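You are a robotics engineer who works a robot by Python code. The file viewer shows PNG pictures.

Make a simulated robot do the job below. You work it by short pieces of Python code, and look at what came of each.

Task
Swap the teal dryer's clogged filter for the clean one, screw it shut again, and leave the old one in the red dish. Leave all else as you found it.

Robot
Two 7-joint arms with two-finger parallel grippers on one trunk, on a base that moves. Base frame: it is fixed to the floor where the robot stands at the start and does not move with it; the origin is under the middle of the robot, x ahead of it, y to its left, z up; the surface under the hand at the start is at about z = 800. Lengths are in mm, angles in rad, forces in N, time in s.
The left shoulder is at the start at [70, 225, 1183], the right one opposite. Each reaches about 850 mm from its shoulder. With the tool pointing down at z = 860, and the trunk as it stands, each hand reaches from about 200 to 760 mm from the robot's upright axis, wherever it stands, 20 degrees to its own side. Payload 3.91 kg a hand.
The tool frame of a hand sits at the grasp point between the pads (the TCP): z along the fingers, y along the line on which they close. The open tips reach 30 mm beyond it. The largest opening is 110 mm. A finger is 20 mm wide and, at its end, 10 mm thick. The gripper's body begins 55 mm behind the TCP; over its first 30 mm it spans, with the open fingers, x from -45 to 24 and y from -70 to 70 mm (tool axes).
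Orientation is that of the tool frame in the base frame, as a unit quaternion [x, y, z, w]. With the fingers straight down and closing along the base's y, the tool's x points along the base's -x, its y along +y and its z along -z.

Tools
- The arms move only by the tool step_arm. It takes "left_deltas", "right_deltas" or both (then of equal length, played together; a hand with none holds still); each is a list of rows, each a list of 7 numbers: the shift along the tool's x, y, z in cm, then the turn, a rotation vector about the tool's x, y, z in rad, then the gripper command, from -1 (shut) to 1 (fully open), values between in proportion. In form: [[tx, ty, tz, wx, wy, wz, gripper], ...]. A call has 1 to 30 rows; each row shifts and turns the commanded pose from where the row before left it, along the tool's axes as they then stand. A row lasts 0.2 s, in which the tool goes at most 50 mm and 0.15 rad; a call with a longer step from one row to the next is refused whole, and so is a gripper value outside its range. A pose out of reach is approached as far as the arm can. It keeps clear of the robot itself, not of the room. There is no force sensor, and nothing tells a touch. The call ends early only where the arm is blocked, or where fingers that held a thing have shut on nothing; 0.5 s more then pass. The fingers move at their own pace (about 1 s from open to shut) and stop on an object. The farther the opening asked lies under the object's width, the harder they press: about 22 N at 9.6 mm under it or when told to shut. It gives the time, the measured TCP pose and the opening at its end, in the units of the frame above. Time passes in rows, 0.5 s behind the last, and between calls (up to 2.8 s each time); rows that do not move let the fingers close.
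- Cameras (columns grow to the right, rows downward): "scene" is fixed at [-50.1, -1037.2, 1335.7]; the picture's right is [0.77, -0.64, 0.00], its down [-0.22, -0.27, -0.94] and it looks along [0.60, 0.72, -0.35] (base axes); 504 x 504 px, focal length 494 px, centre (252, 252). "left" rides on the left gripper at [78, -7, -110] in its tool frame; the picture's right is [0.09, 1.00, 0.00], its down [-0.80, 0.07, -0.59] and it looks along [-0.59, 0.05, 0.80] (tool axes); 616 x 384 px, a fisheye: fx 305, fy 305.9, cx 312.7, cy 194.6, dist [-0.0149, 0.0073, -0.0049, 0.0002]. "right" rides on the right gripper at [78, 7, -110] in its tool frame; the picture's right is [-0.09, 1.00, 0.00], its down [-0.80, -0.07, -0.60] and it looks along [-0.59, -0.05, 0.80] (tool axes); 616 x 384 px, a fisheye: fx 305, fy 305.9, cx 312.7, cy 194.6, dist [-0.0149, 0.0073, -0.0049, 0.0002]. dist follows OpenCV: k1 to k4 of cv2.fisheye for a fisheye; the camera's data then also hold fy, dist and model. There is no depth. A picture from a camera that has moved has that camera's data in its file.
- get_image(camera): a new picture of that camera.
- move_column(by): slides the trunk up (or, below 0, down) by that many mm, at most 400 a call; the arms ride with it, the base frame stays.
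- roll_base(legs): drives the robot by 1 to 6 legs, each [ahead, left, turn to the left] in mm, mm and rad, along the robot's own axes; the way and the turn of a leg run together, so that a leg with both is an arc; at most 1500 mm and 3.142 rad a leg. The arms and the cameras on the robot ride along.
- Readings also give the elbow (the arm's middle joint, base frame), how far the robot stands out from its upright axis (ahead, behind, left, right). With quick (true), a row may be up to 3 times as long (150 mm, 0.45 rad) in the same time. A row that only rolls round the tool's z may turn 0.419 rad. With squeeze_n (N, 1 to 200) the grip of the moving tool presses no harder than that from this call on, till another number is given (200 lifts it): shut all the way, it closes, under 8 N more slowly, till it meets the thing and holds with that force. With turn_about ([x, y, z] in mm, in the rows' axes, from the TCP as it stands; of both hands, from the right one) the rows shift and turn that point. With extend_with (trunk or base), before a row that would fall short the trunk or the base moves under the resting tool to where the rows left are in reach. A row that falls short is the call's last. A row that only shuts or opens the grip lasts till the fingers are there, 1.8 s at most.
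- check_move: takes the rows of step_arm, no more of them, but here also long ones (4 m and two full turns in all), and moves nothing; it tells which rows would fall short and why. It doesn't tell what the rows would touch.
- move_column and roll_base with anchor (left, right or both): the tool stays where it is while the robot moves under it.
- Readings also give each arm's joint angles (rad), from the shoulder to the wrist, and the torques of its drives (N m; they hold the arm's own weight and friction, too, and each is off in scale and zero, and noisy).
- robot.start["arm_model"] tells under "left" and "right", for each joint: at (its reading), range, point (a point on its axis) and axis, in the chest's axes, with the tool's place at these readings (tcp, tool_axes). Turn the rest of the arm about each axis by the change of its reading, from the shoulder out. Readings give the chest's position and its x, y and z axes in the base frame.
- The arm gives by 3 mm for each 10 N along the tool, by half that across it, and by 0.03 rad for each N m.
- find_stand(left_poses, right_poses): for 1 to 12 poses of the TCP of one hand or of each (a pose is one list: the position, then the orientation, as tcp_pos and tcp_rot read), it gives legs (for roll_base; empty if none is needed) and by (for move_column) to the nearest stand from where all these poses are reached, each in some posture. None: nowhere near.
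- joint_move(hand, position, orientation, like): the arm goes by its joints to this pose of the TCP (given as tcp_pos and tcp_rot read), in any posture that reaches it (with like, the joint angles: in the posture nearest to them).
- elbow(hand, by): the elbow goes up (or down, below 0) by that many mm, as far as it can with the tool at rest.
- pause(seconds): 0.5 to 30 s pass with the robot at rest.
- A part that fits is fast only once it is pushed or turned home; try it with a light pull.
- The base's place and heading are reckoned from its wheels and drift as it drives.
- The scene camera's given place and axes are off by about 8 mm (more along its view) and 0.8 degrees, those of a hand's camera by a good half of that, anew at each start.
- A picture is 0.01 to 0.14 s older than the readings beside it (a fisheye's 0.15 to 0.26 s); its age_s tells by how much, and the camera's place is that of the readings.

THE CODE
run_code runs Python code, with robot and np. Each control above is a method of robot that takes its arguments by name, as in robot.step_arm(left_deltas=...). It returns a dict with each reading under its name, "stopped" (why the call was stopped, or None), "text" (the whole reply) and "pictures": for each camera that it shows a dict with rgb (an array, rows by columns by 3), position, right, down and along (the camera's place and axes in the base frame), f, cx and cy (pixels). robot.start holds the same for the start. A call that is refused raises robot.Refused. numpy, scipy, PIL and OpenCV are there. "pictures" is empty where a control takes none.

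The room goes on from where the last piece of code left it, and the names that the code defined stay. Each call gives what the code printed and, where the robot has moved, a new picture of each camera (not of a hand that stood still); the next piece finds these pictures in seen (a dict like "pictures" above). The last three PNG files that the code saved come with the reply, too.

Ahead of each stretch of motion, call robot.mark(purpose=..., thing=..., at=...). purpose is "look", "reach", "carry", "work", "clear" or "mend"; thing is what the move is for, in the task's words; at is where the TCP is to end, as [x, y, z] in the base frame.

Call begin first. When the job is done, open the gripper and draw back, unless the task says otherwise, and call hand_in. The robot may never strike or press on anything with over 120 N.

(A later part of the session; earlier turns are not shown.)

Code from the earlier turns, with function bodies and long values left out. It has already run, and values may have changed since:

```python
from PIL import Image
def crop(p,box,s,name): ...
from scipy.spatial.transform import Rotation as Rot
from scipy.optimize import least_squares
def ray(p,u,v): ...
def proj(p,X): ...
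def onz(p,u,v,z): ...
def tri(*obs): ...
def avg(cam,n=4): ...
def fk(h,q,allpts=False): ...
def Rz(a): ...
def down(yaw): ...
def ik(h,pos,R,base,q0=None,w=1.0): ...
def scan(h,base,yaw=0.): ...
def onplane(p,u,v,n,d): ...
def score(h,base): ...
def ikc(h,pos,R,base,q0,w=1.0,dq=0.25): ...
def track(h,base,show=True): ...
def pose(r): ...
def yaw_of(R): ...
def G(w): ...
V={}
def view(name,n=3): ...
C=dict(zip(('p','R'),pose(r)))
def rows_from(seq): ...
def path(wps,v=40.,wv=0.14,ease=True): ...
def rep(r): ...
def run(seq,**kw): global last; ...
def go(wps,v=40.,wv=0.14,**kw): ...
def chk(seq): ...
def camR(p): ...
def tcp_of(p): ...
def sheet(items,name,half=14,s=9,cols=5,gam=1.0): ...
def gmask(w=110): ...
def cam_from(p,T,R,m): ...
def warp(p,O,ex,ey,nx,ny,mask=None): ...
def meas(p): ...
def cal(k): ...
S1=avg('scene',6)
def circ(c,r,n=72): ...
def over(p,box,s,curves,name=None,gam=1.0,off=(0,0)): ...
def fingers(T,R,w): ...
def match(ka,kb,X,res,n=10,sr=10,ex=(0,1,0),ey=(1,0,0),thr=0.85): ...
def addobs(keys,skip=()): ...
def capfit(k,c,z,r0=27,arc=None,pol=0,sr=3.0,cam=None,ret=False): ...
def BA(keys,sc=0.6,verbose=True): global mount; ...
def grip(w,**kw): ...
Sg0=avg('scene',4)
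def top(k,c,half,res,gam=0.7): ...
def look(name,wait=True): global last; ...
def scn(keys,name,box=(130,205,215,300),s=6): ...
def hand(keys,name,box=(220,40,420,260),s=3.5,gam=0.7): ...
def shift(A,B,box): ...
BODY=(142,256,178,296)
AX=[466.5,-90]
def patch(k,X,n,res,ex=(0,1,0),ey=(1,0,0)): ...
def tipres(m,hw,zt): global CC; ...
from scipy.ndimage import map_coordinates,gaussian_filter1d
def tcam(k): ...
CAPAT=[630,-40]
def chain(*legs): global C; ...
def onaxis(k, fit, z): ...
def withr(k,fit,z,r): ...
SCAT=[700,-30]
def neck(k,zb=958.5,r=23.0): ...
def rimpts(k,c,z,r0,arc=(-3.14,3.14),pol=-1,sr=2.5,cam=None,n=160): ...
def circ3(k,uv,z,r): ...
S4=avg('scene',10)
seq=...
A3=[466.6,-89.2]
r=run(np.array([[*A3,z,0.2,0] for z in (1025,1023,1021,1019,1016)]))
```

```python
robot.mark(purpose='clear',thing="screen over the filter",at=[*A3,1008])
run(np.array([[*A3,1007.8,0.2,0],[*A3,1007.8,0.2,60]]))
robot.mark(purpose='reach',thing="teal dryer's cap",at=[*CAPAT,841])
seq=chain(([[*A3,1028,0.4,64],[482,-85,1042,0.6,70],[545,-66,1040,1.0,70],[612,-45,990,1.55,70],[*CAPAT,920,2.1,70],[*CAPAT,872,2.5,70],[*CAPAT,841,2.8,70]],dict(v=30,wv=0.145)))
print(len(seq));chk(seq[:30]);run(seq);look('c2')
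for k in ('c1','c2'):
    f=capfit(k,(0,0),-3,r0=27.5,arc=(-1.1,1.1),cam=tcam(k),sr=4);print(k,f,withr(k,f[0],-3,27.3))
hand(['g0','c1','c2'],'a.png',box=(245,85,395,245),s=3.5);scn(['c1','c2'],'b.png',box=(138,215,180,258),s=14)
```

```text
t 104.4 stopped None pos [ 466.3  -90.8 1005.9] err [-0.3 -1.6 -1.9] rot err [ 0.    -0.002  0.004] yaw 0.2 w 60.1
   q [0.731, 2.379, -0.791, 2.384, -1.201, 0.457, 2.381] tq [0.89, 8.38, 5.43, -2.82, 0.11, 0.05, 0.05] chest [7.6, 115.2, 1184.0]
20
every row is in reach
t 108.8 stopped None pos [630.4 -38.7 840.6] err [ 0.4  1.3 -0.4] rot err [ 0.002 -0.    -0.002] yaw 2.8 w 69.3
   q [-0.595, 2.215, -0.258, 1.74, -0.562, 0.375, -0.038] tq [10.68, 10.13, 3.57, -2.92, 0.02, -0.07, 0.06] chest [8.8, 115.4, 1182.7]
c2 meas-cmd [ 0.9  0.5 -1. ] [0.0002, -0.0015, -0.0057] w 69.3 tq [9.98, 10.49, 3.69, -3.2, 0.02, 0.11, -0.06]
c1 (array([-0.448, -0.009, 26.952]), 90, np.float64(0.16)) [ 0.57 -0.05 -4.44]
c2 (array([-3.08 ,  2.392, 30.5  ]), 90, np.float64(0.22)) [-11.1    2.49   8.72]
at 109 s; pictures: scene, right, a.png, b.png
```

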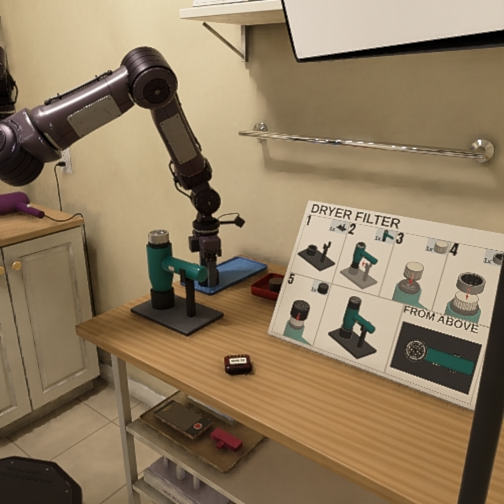

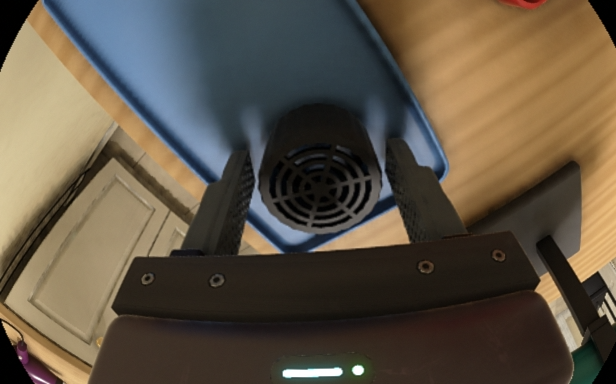

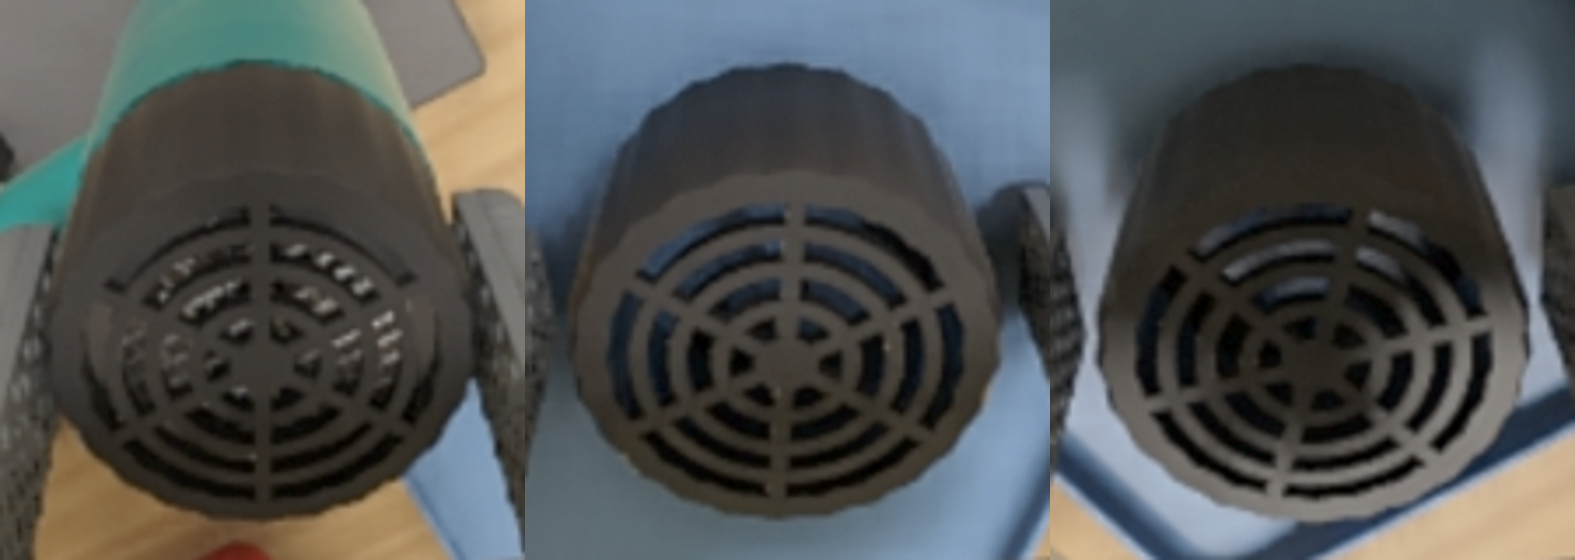

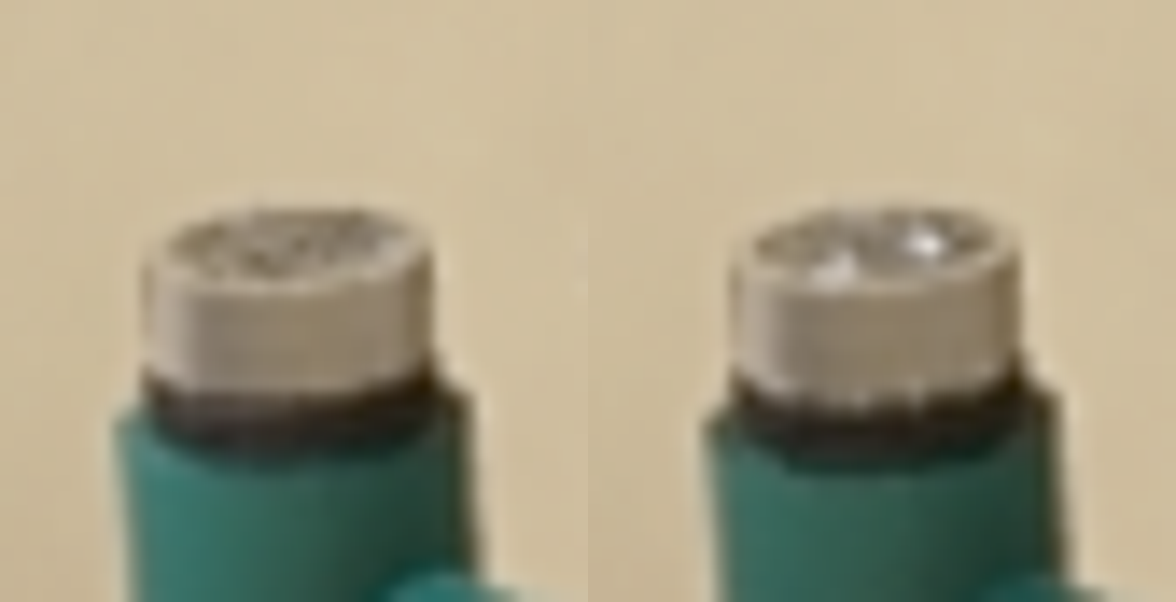

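```python
robot.mark(purpose='reach',thing="teal dryer's cap",at=[*CAPAT,841])
grip(0)
A4=[466.5,-89.7]
robot.mark(purpose='carry',thing="teal dryer's cap",at=[*A4,1004])
seq=chain(([[*CAPAT,851,2.8,0]],dict(v=10,ease=False)),([[*CAPAT,900,3.15,0],[615,-44,985,3.85,0],[555,-63,1048,4.55,0],[480,-86,1056,5.2,0],[*A4,1046,5.43,0],[*A4,1037,5.5,0]],dict(v=30,wv=0.145)))
print(len(seq));chk(seq[:30]);run(seq);look('c3')
for k in ('g3','g6','c3'):
    f=capfit(k,(0,0),-3,r0=27.5,arc=(-1.1,1.1),cam=tcam(k),sr=2);print(k,f,withr(k,f[0],-3,27.3))
print(neck('c3',r=23.3))
over(tcam('c3'),(245,70,395,245),5,[circ([0,0,-3],27.3,120),circ([0,0,-39.5],27.5,120),circ([0,0,958.5-1036],23.3,120),circ([0,0,973.5-1036],23,120)],'a.png',gam=0.6);scn(['g6','c3'],'b.png',box=(135,200,185,258),s=13)
```

```text
t 110.5 stopped None pos [630.  -38.9 840.7] err [ 0.   1.1 -0.3] rot err [-0.004 -0.001  0.002] yaw 2.8 w 55.8
   q [-0.6, 2.231, -0.265, 1.742, -0.546, 0.382, -0.03] tq [10.2, 10.32, 3.8, -3.23, 0.09, 0.02, -0.01] chest [8.5, 115.3, 1182.2]
21
every row is in reach
t 115.1 stopped None pos [ 465.9  -89.4 1035. ] err [-0.6  0.3 -2. ] rot err [-0.002 -0.004  0.004] yaw 5.5 w 55.7
   q [0.71, 2.445, -0.693, 2.375, -1.222, 0.565, -2.925] tq [-0.29, 7.54, 5.34, -3.84, 0.07, 0.14, 0.04] chest [7.4, 114.2, 1183.1]
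c3 meas-cmd [-0.5  0.9 -1.8] [-0.0003, -0.0025, 0.0037] w 55.7 tq [0.64, 8.13, 5.54, -4.19, 0.01, 0.05, 0.07]
g3 (array([-0.263,  0.043, 27.313]), 87, np.float64(0.14)) [-0.3   0.04 -2.95]
g6 (array([ 0.124, -0.068, 27.167]), 88, np.float64(0.17)) [ 0.52 -0.09 -3.55]
c3 (array([-0.138, -0.038, 27.07 ]), 90, np.float64(0.15)) [ 0.54 -0.07 -3.95]
(array([ 1.73, -0.37]), array([ 3.77, -0.38, 25.11]), np.float64(0.05))
at 116 s; pictures: scene, right, a.png, b.png
```

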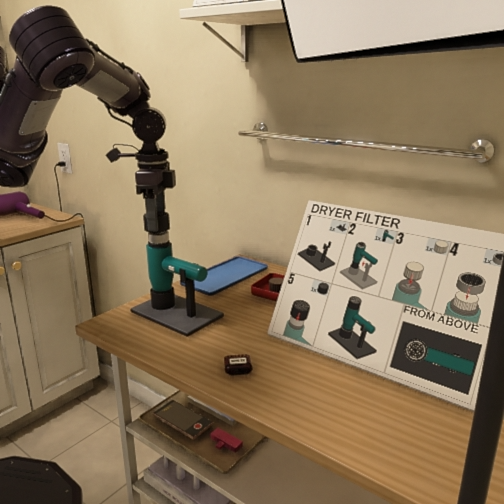

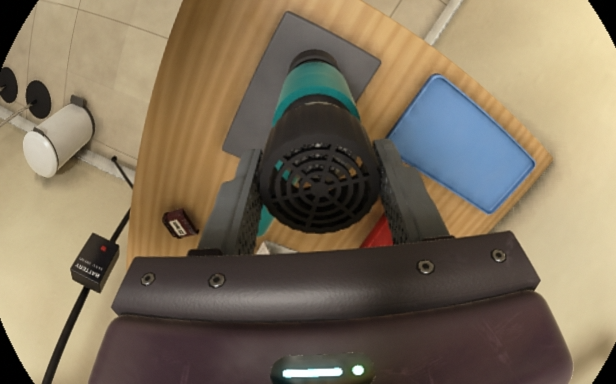

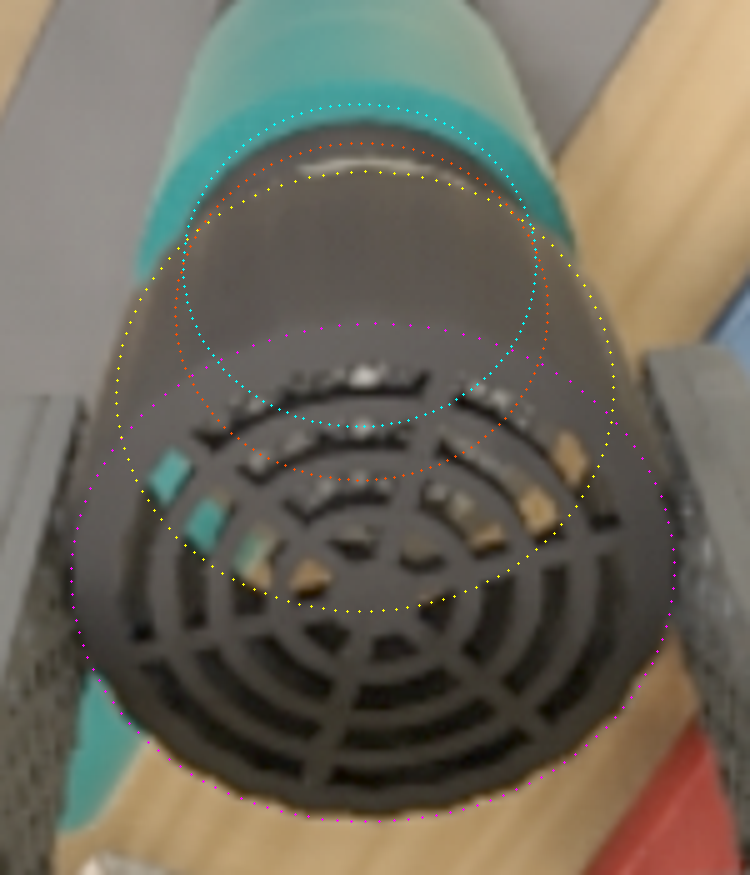

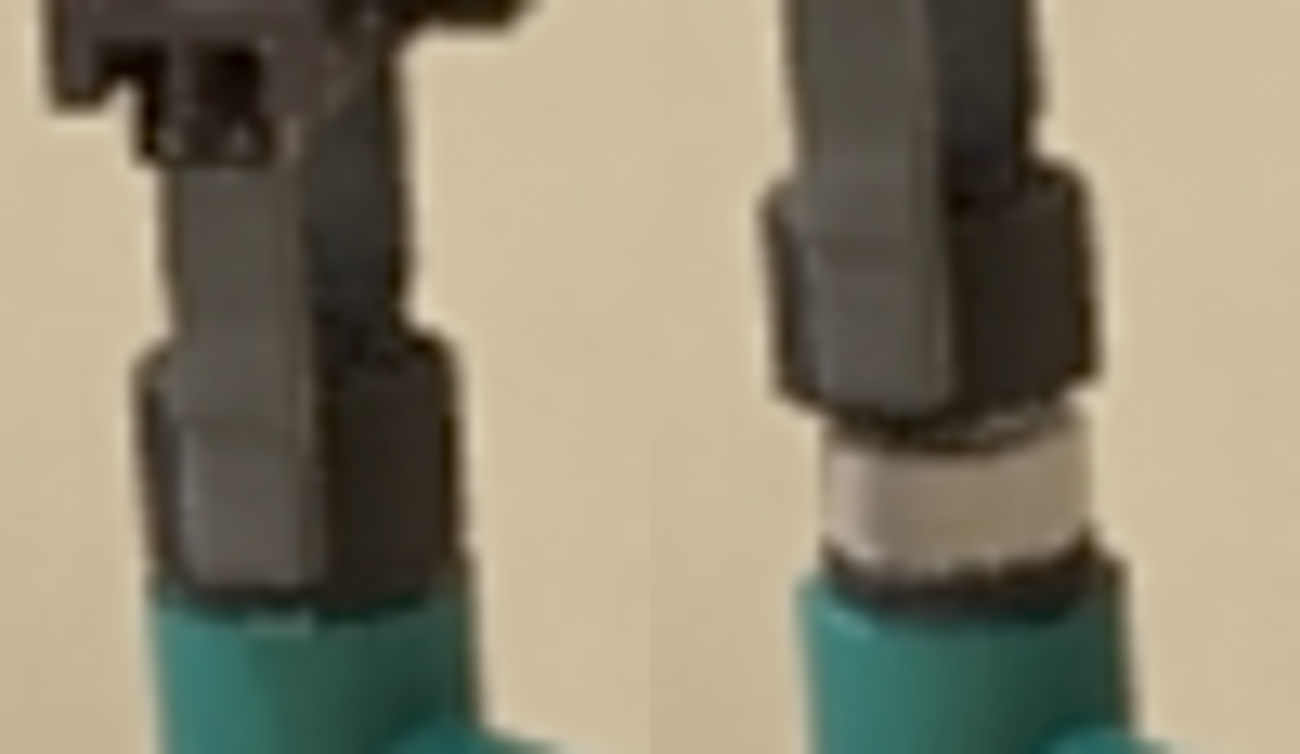

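```python
A4=[467.3,-90.8];A5=[466.7,-90.1]
robot.mark(purpose='carry',thing="teal dryer's cap",at=[*A5,1003])
r=run(np.array([[*A4,z,5.5,0] for z in (1035.5,1033,1030.5,1028,1025)]))
if r['right_tcp_pos'][2]-1025<1.2:
    zs=(1021,1017,1013,1010,1007.5,1005.5,1004,1002.7)
    run(np.array([[*(np.array(A4)+(np.array(A5)-A4)*min(1,(i+1)/6)),z,5.5,0] for i,z in enumerate(zs)]))
look('c4')
print('body shift',shift(S1,V['c4']['S'],BODY))
hand(['g0','g6','c4'],'a.png',box=(280,75,350,125),s=7,gam=0.6);scn([S1,'g6','c4'],'b.png',box=(138,210,180,258),s=12)
```

```text
t 116.9 stopped None pos [ 468.6  -89.8 1023.4] err [ 1.3  1.  -1.6] rot err [-0.002 -0.004  0.004] yaw 5.5 w 55.7
   q [0.705, 2.428, -0.731, 2.375, -1.199, 0.527, -2.923] tq [1.15, 7.96, 5.14, -3.27, 0.11, 0.02, 0.02] chest [7.1, 114.5, 1183.0]
t 118.6 stopped None pos [ 466.9  -89.6 1006.6] err [0.2 0.5 3.9] rot err [-0.013 -0.005  0.002] yaw 5.5 w 55.7
   q [0.689, 2.398, -0.768, 2.386, -1.175, 0.463, -2.904] tq [-1.84, 4.41, 2.33, -0.61, 0.4, 0.33, 0.07] chest [5.9, 116.0, 1182.2]
c4 meas-cmd [1.1 0.9 4.2] [-0.013, -0.0062, 0.0036] w 55.5 tq [-1.51, 5.02, 2.46, -0.89, 0.4, 0.3, -0.01]
body shift (array([0.24, 0.29], dtype=float32), 0.999)
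at 119 s; pictures: scene, right, a.png, b.png
```

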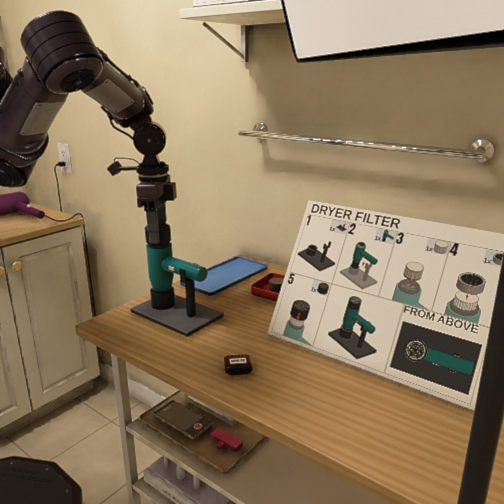

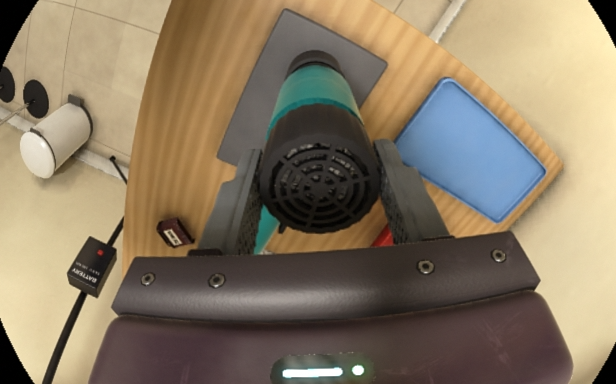

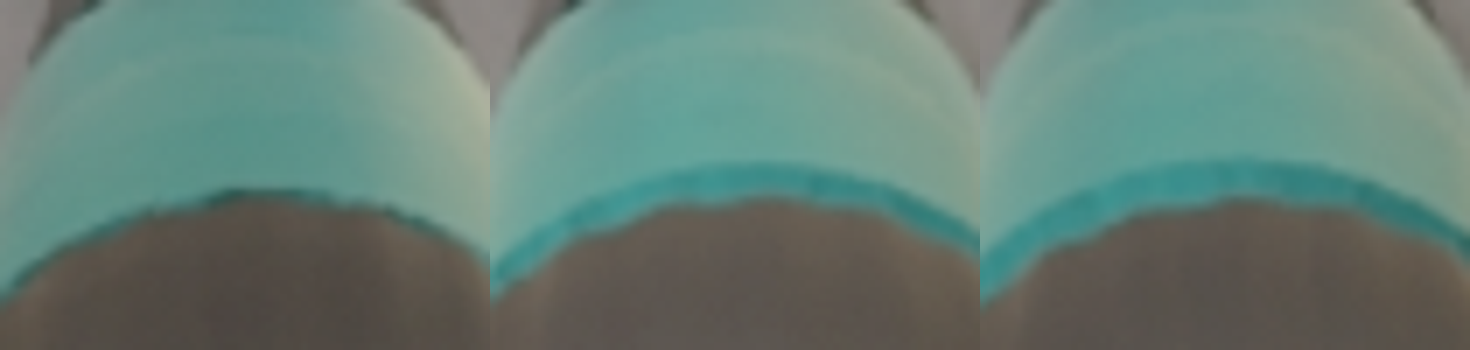

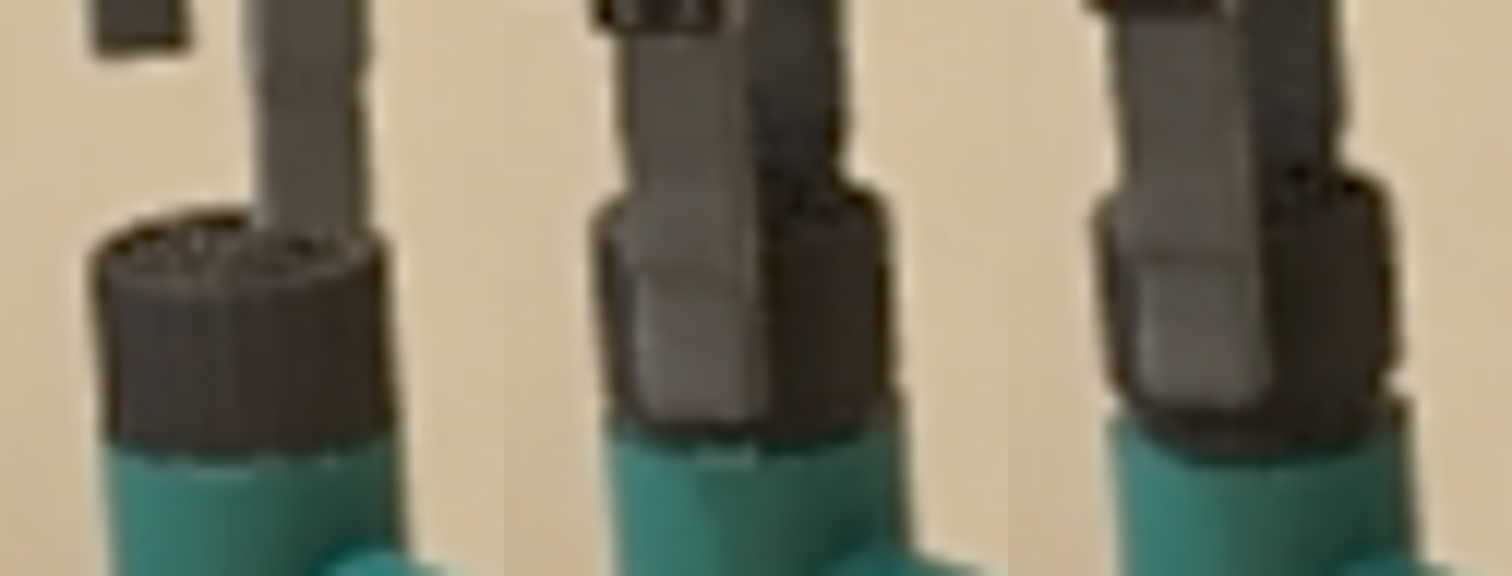

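```python
A6=[466.9,-90.9]
robot.mark(purpose='work',thing="teal dryer's cap",at=[*A6,1004])
run(np.array([[466.8,-90.5,1006,5.5,0],[*A6,1007,5.45,0],[*A6,1006.7,5.35,0],[*A6,1006.2,5.22,0],[*A6,1005.7,5.08,0],[*A6,1005.2,4.94,0],[*A6,1004.7,4.8,0],[*A6,1004.2,4.66,0],[*A6,1003.7,4.55,0]]))
look('c5')
print('body shift',shift(S1,V['c5']['S'],BODY))
hand(['g6','c4','c5'],'a.png',box=(280,75,350,125),s=7,gam=0.6);scn([S1,'c4','c5'],'b.png',box=(138,210,180,258),s=12)
```

```text
t 121.3 stopped None pos [ 466.9  -91.1 1003.2] err [ 0.  -0.2 -0.5] rot err [ 0.006 -0.    -0.   ] yaw 4.55 w 55.7
   q [0.756, 2.36, -0.806, 2.377, -1.227, 0.447, -1.979] tq [0.09, 7.86, 4.38, -3.25, 0.04, -0.48, 0.09] chest [6.6, 115.8, 1181.7]
c5 meas-cmd [ 0.4  0.2 -0.3] [0.0045, -0.0013, -0.0007] w 55.7 tq [0.0, 7.85, 4.75, -2.98, 0.0, -0.57, 0.01]
body shift (array([0.43, 0.18], dtype=float32), 0.998)
at 122 s; pictures: scene, right, a.png, b.png
```

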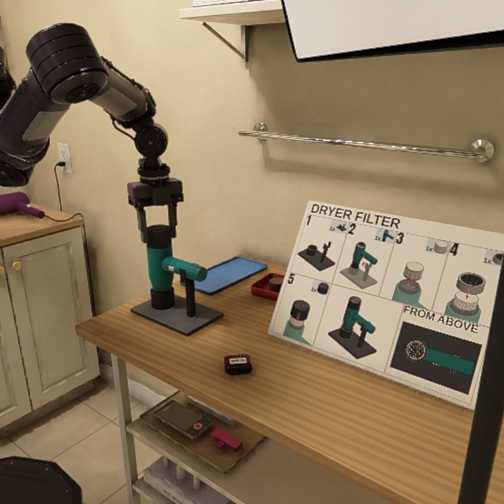

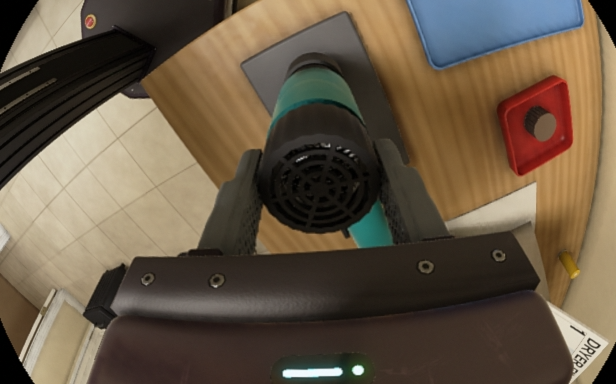

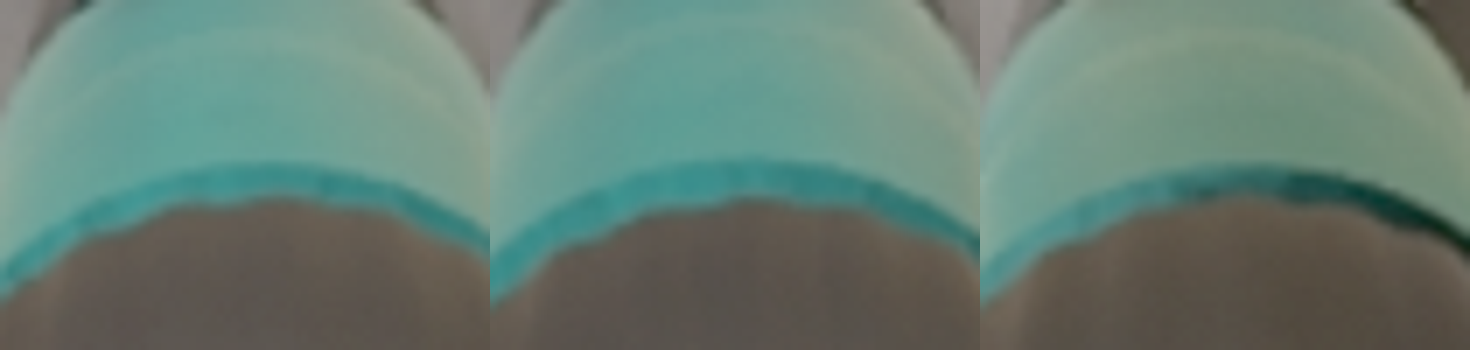

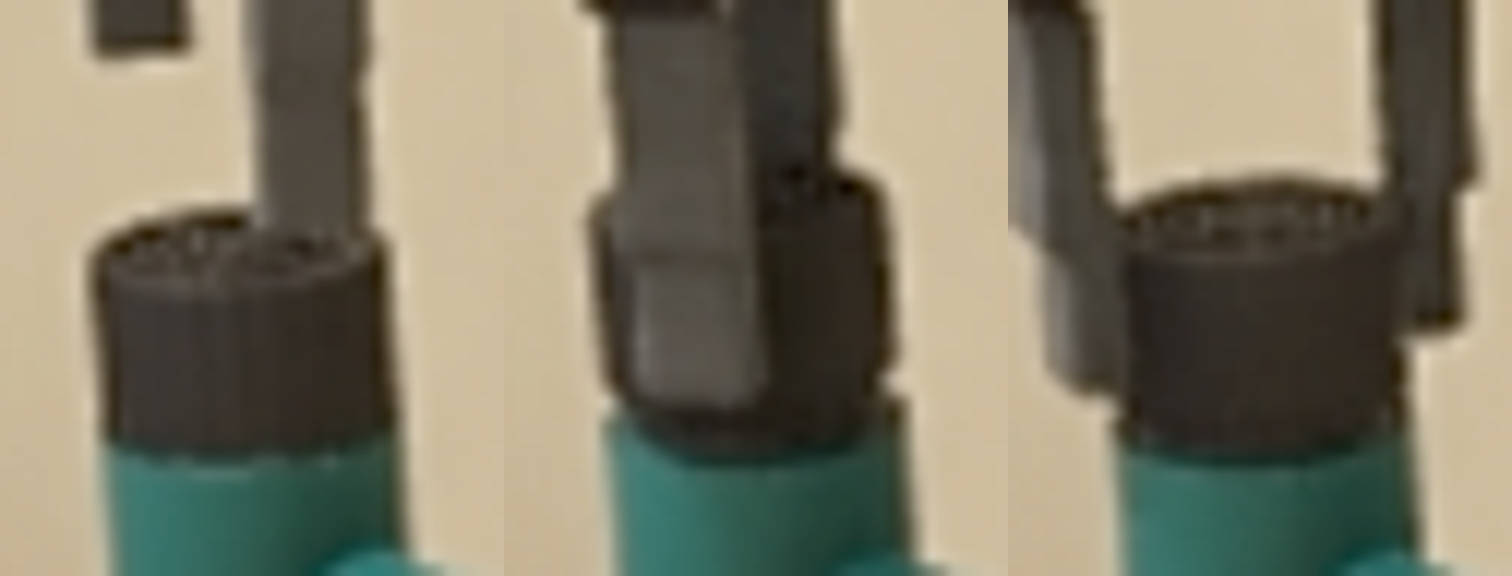

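```python
A7=[466.6,-90.1]
robot.mark(purpose='work',thing="teal dryer's cap",at=[*A7,1000.8])
go([[*A7,1002.6,3.6,0],[*A7,1000.8,-0.28,0]],wv=0.145)
look('c6')
print('body shift',shift(S1,V['c6']['S'],BODY))
hand(['g0','g4','c6'],'a.png',box=(280,75,350,125),s=7,gam=0.6);scn([Sg0,'g4','c6'],'b.png',box=(138,210,180,258),s=12);hand(['c3','c5','c6'],'c.png',box=(245,85,395,245),s=3.5,gam=0.6)
```

```text
t 128.1 stopped None pos [ 468.   -90.5 1002.6] err [ 1.4 -0.4  1.7] rot err [ 0.     0.    -0.004] yaw 0.303 w 55.7
   q [0.796, 2.314, -0.817, 2.372, -1.279, 0.424, 2.272] tq [-0.24, 6.5, 4.13, -1.66, 0.09, -0.31, 0.04] chest [7.2, 114.5, 1182.1]
t 129.3 stopped None pos [ 467.9  -90.8 1002.4] err [ 1.3 -0.7  1.6] rot err [-0.002  0.     0.001] yaw -0.28 w 55.7
   q [0.833, 2.295, -0.831, 2.37, -1.314, 0.412, 2.843] tq [0.47, 7.26, 4.66, -2.44, 0.16, -0.1, 0.06] chest [7.3, 114.4, 1182.1]
c6 meas-cmd [ 1.1 -0.2  1.1] [0.0018, 0.0008, -0.0019] w 55.7 tq [-0.55, 6.98, 4.87, -2.43, 0.12, -0.24, 0.03]
body shift (array([0.35, 0.27], dtype=float32), 0.998)
at 130 s; pictures: scene, right, a.png, b.png, c.png
```

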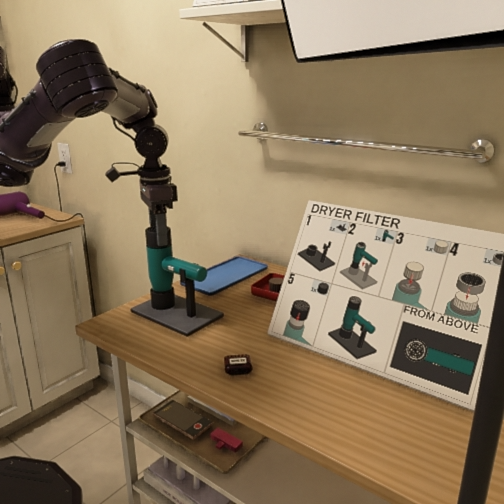

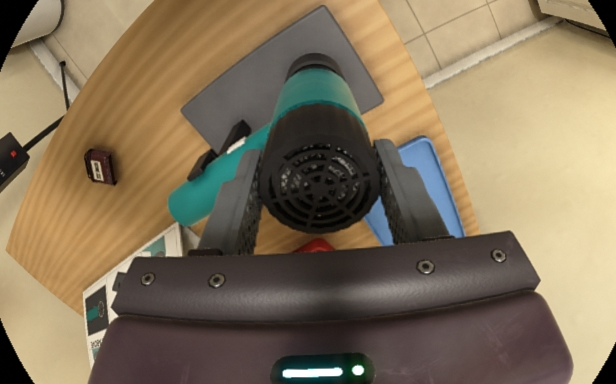

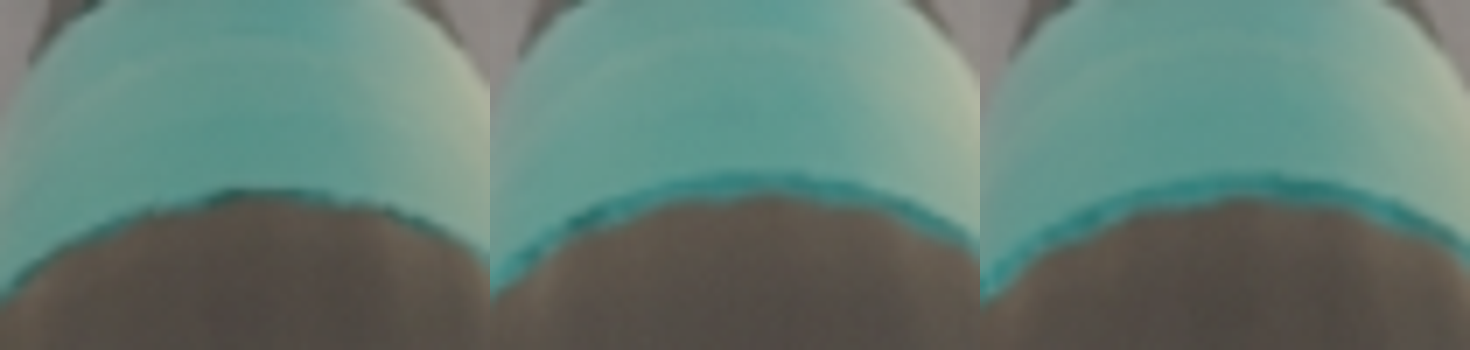

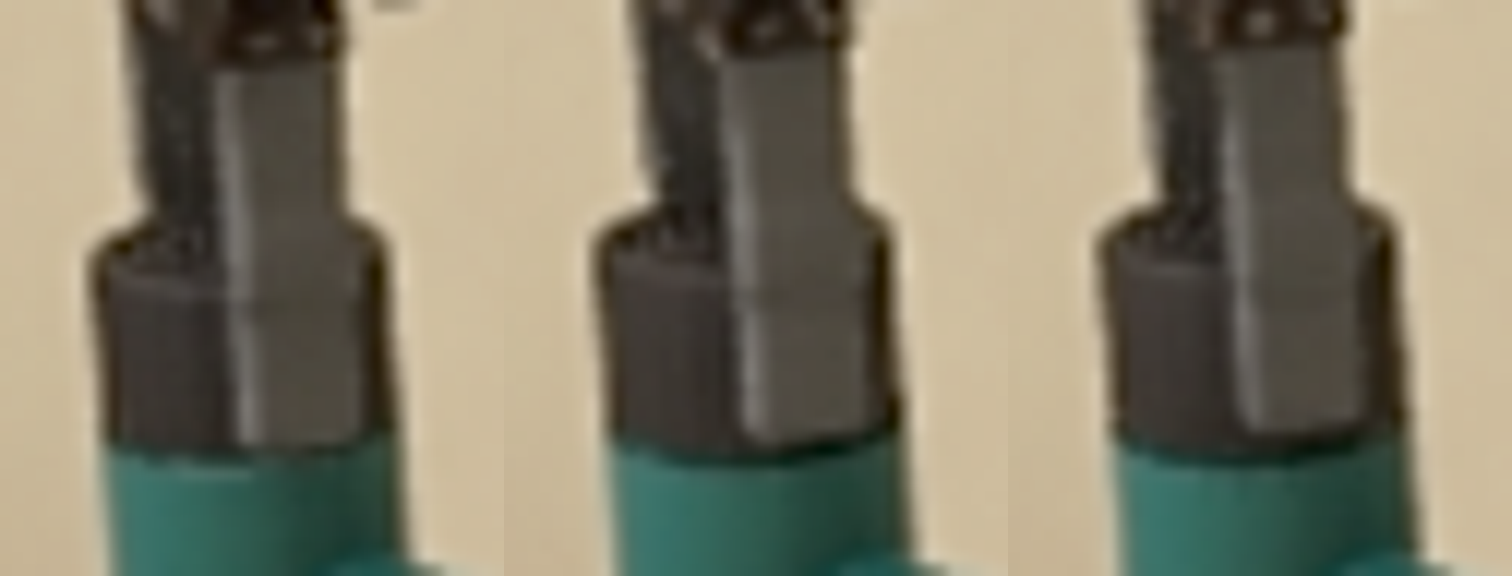

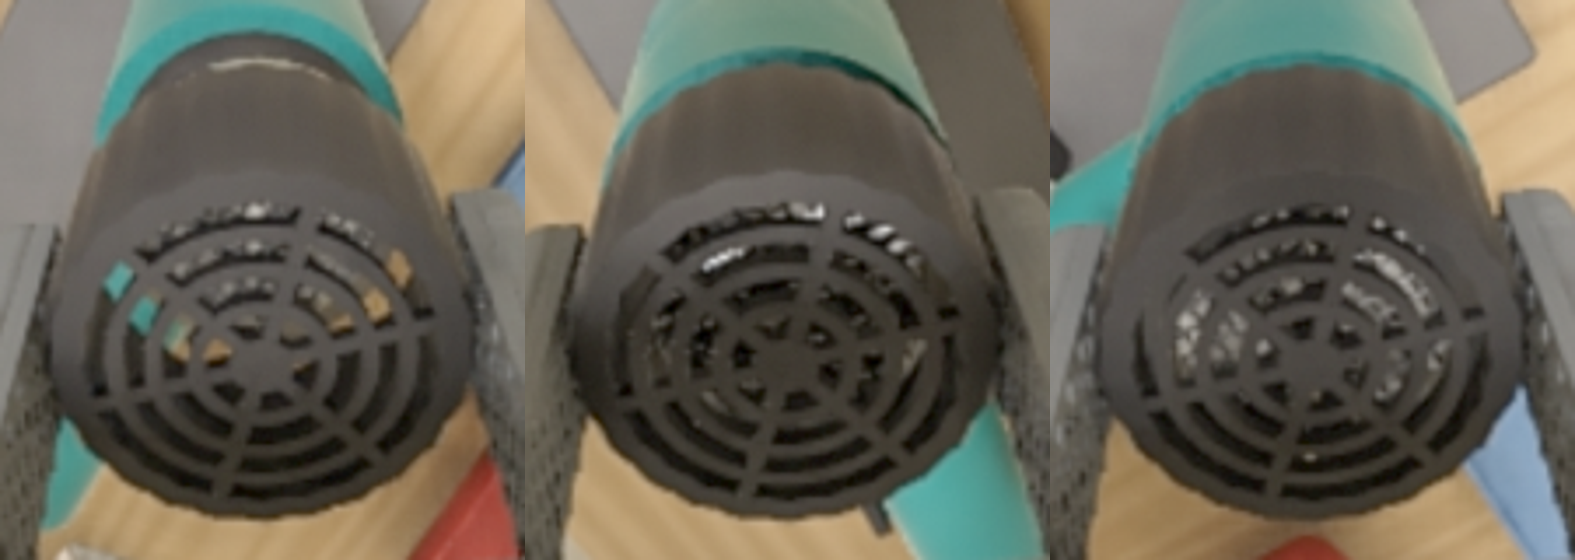

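```python
robot.mark(purpose='work',thing="teal dryer's cap",at=[*AX,999])
z=1002.3
seq=[[*AX,z,-0.28,0],[*AX,z,-0.28,70]]+[[*AX,z,y,70] for y in np.linspace(-0.28,5.5,15)[1:]]+[[*AX,z,5.5,70],[*AX,z,5.5,0]]
run(np.array(seq));look('c7')
go([[*AX,999.1,-0.28,0]],wv=0.145)
look('c8')
print('body shift',shift(S1,V['c8']['S'],BODY))
hand(['g0','c6','c8'],'a.png',box=(280,75,350,125),s=7,gam=0.6);scn([Sg0,'c6','c8'],'b.png',box=(138,210,180,258),s=12);hand(['g0','c7','c8'],'c.png',box=(245,85,395,245),s=3.5,gam=0.6)
```

```text
t 135.0 stopped None pos [ 467.5  -90.6 1002.4] err [ 1.  -0.6  0.1] rot err [ 0.001 -0.007  0.001] yaw 5.5 w 56.3
   q [0.7, 2.4, -0.798, 2.391, -1.152, 0.45, -2.906] tq [0.3, 7.29, 4.76, -2.3, 0.16, 0.24, 0.03] chest [7.2, 113.8, 1182.2]
c7 meas-cmd [ 1.1  0.6 -0.7] [0.0019, -0.0075, 0.0014] w 56.3 tq [-0.13, 7.22, 4.63, -2.53, 0.15, 0.35, 0.02]
t 141.9 stopped None pos [466.1 -91.3 999.8] err [-0.4 -1.3 -0.1] rot err [ 0.     0.    -0.005] yaw 1.189 w 56.3
   q [0.799, 2.314, -0.824, 2.374, -1.278, 0.419, 1.386] tq [0.35, 6.41, 4.61, -1.97, 0.03, -0.05, 0.03] chest [6.8, 113.9, 1181.8]
t 144.3 stopped None pos [465.1 -90.4 999.7] err [-1.4 -0.4  0.6] rot err [ 0.004 -0.003 -0.003] yaw -0.28 w 56.3
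   q [0.836, 2.293, -0.843, 2.372, -1.306, 0.405, 2.847] tq [0.16, 7.2, 4.58, -2.07, 0.1, -0.14, 0.03] chest [7.3, 113.1, 1182.6]
c8 meas-cmd [0.2 0.4 0.4] [0.0026, -0.0013, -0.0038] w 56.3 tq [-0.26, 6.77, 4.76, -2.1, 0.14, -0.05, 0.06]
body shift (array([0.58, 0.27], dtype=float32), 0.998)
at 145 s; pictures: scene, a.png, b.png, c.png
```

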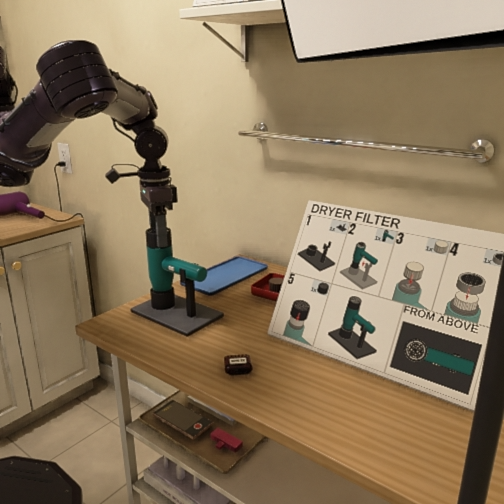

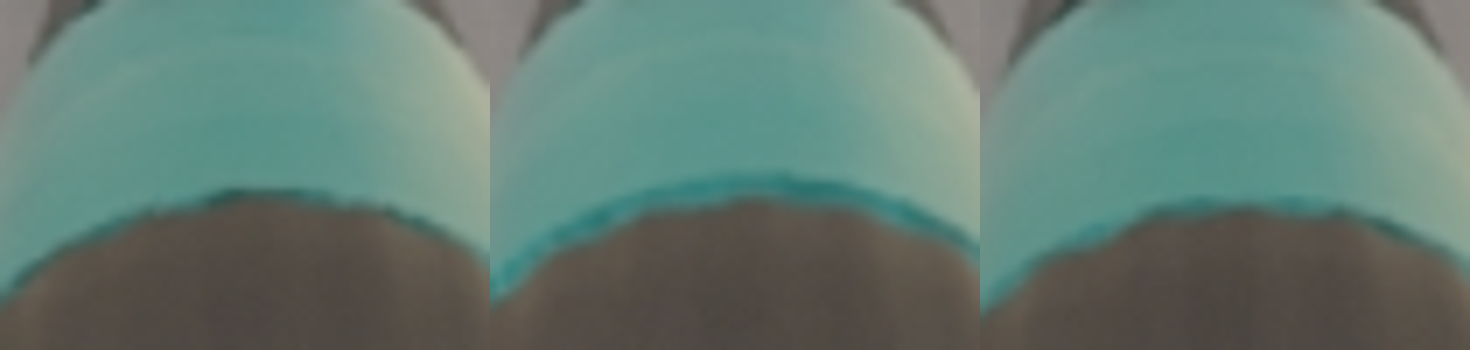

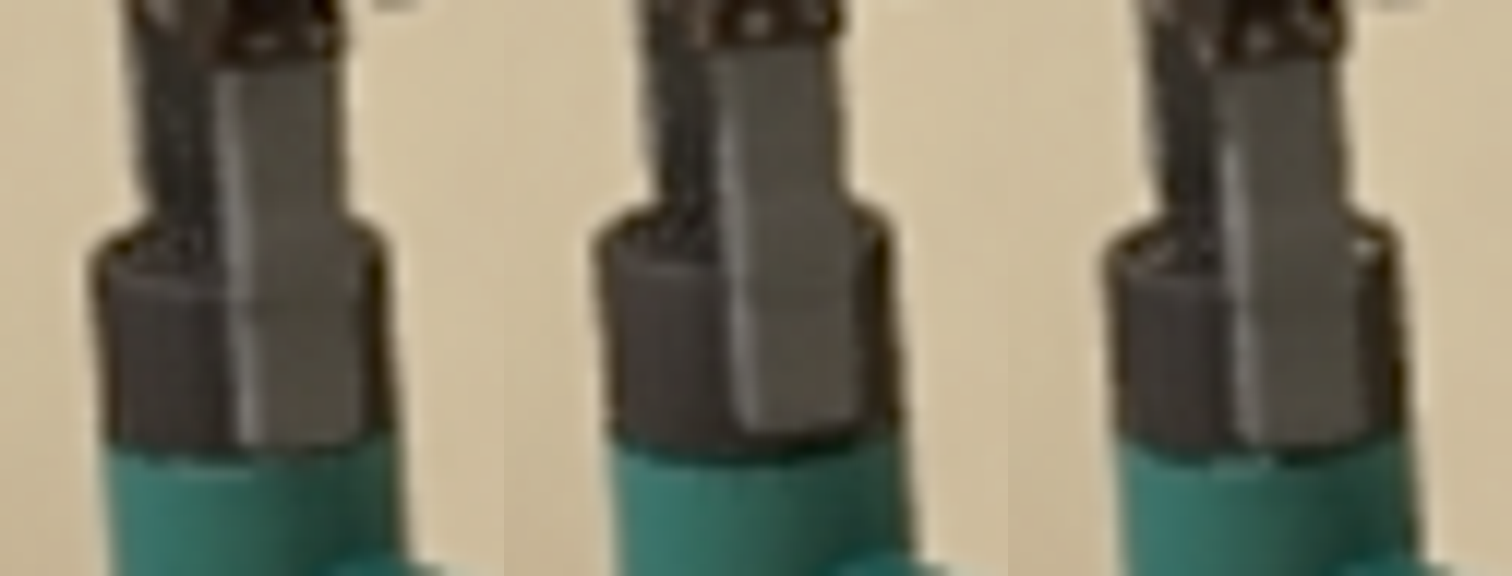

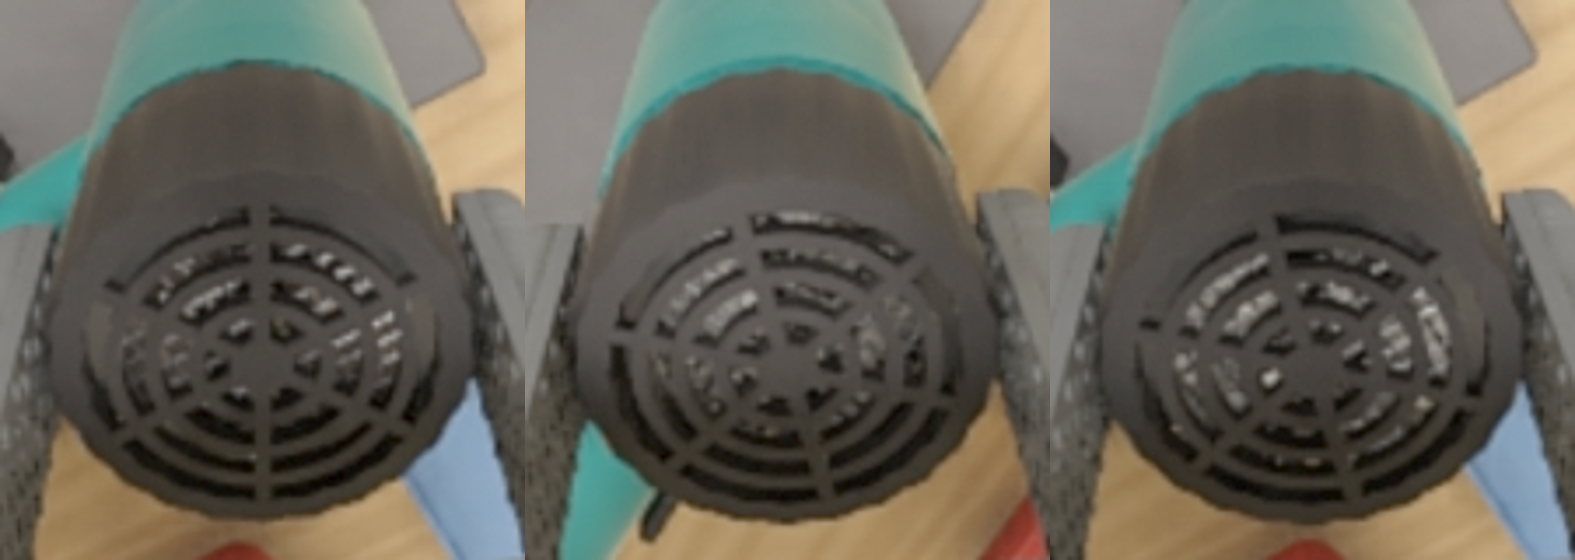

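```python
robot.mark(purpose='work',thing="teal dryer's cap",at=[*AX,998])
z=1000;Y0=3.9
seq=[[*AX,z,-0.28,0],[*AX,z,-0.28,70]]+[[*AX,z,y,70] for y in np.linspace(-0.28,Y0,12)[1:]]+[[*AX,z,Y0,70],[*AX,z,Y0,0]]
run(np.array(seq));look('c9')
zf=lambda y: z-0.6*min(1,Y0-y)-0.477*(Y0-y)
r=run(np.array([[*AX,zf(y),y,0] for y in Y0-np.r_[0.07,0.07+0.14*np.arange(1,11)]]))
def tight(r):
    lag=Rot.from_matrix(pose(r)[1]@C['R'].T).as_rotvec()[2];return abs(r['right_joint torques'][6])>0.22 or lag>0.03
while not tight(r) and C['yaw']>0.1:
    y=C['yaw'];r=run(np.array([[*AX,zf(y-d),y-d,0] for d in (0.12,0.22)]))
look('c10')
print('turned',Y0-C['yaw'],'body shift',shift(S1,V['c10']['S'],BODY))
scn([S1,'c9','c10'],'b.png',box=(125,210,230,340),s=5);hand(['g0','c9','c10'],'c.png',box=(245,85,395,245),s=3.5,gam=0.6)
```

```text
t 149.6 stopped None pos [466.8 -90.5 998.6] err [ 0.3 -0.5 -1.4] rot err [ 0.    -0.006  0.002] yaw 3.9 w 56.3
   q [0.726, 2.372, -0.813, 2.389, -1.182, 0.431, -1.312] tq [0.18, 7.18, 5.48, -3.13, 0.08, 0.24, 0.01] chest [7.4, 113.9, 1182.9]
c9 meas-cmd [ 1.4  0.5 -1.7] [-0.0006, -0.0059, 0.0021] w 56.3 tq [0.87, 8.01, 5.29, -3.06, 0.07, 0.16, 0.02]
t 152.7 stopped None pos [467.8 -88.4 998. ] err [ 1.3  1.6 -0.7] rot err [-0.002 -0.006  0.016] yaw 2.43 w 55.6
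   q [0.796, 2.321, -0.833, 2.382, -1.258, 0.407, 0.133] tq [0.73, 8.91, 4.76, -2.71, -0.53, 0.28, 0.41] chest [7.8, 114.8, 1182.8]
c10 meas-cmd [ 1.4  1.9 -0.9] [-0.0023, -0.0051, 0.0165] w 55.5 tq [-0.42, 8.34, 4.62, -3.0, -0.97, 0.18, 0.53]
turned 1.4700000000000002 body shift (array([0.77, 0.15], dtype=float32), 0.995)
at 153 s; pictures: scene, right, b.png, c.png
```

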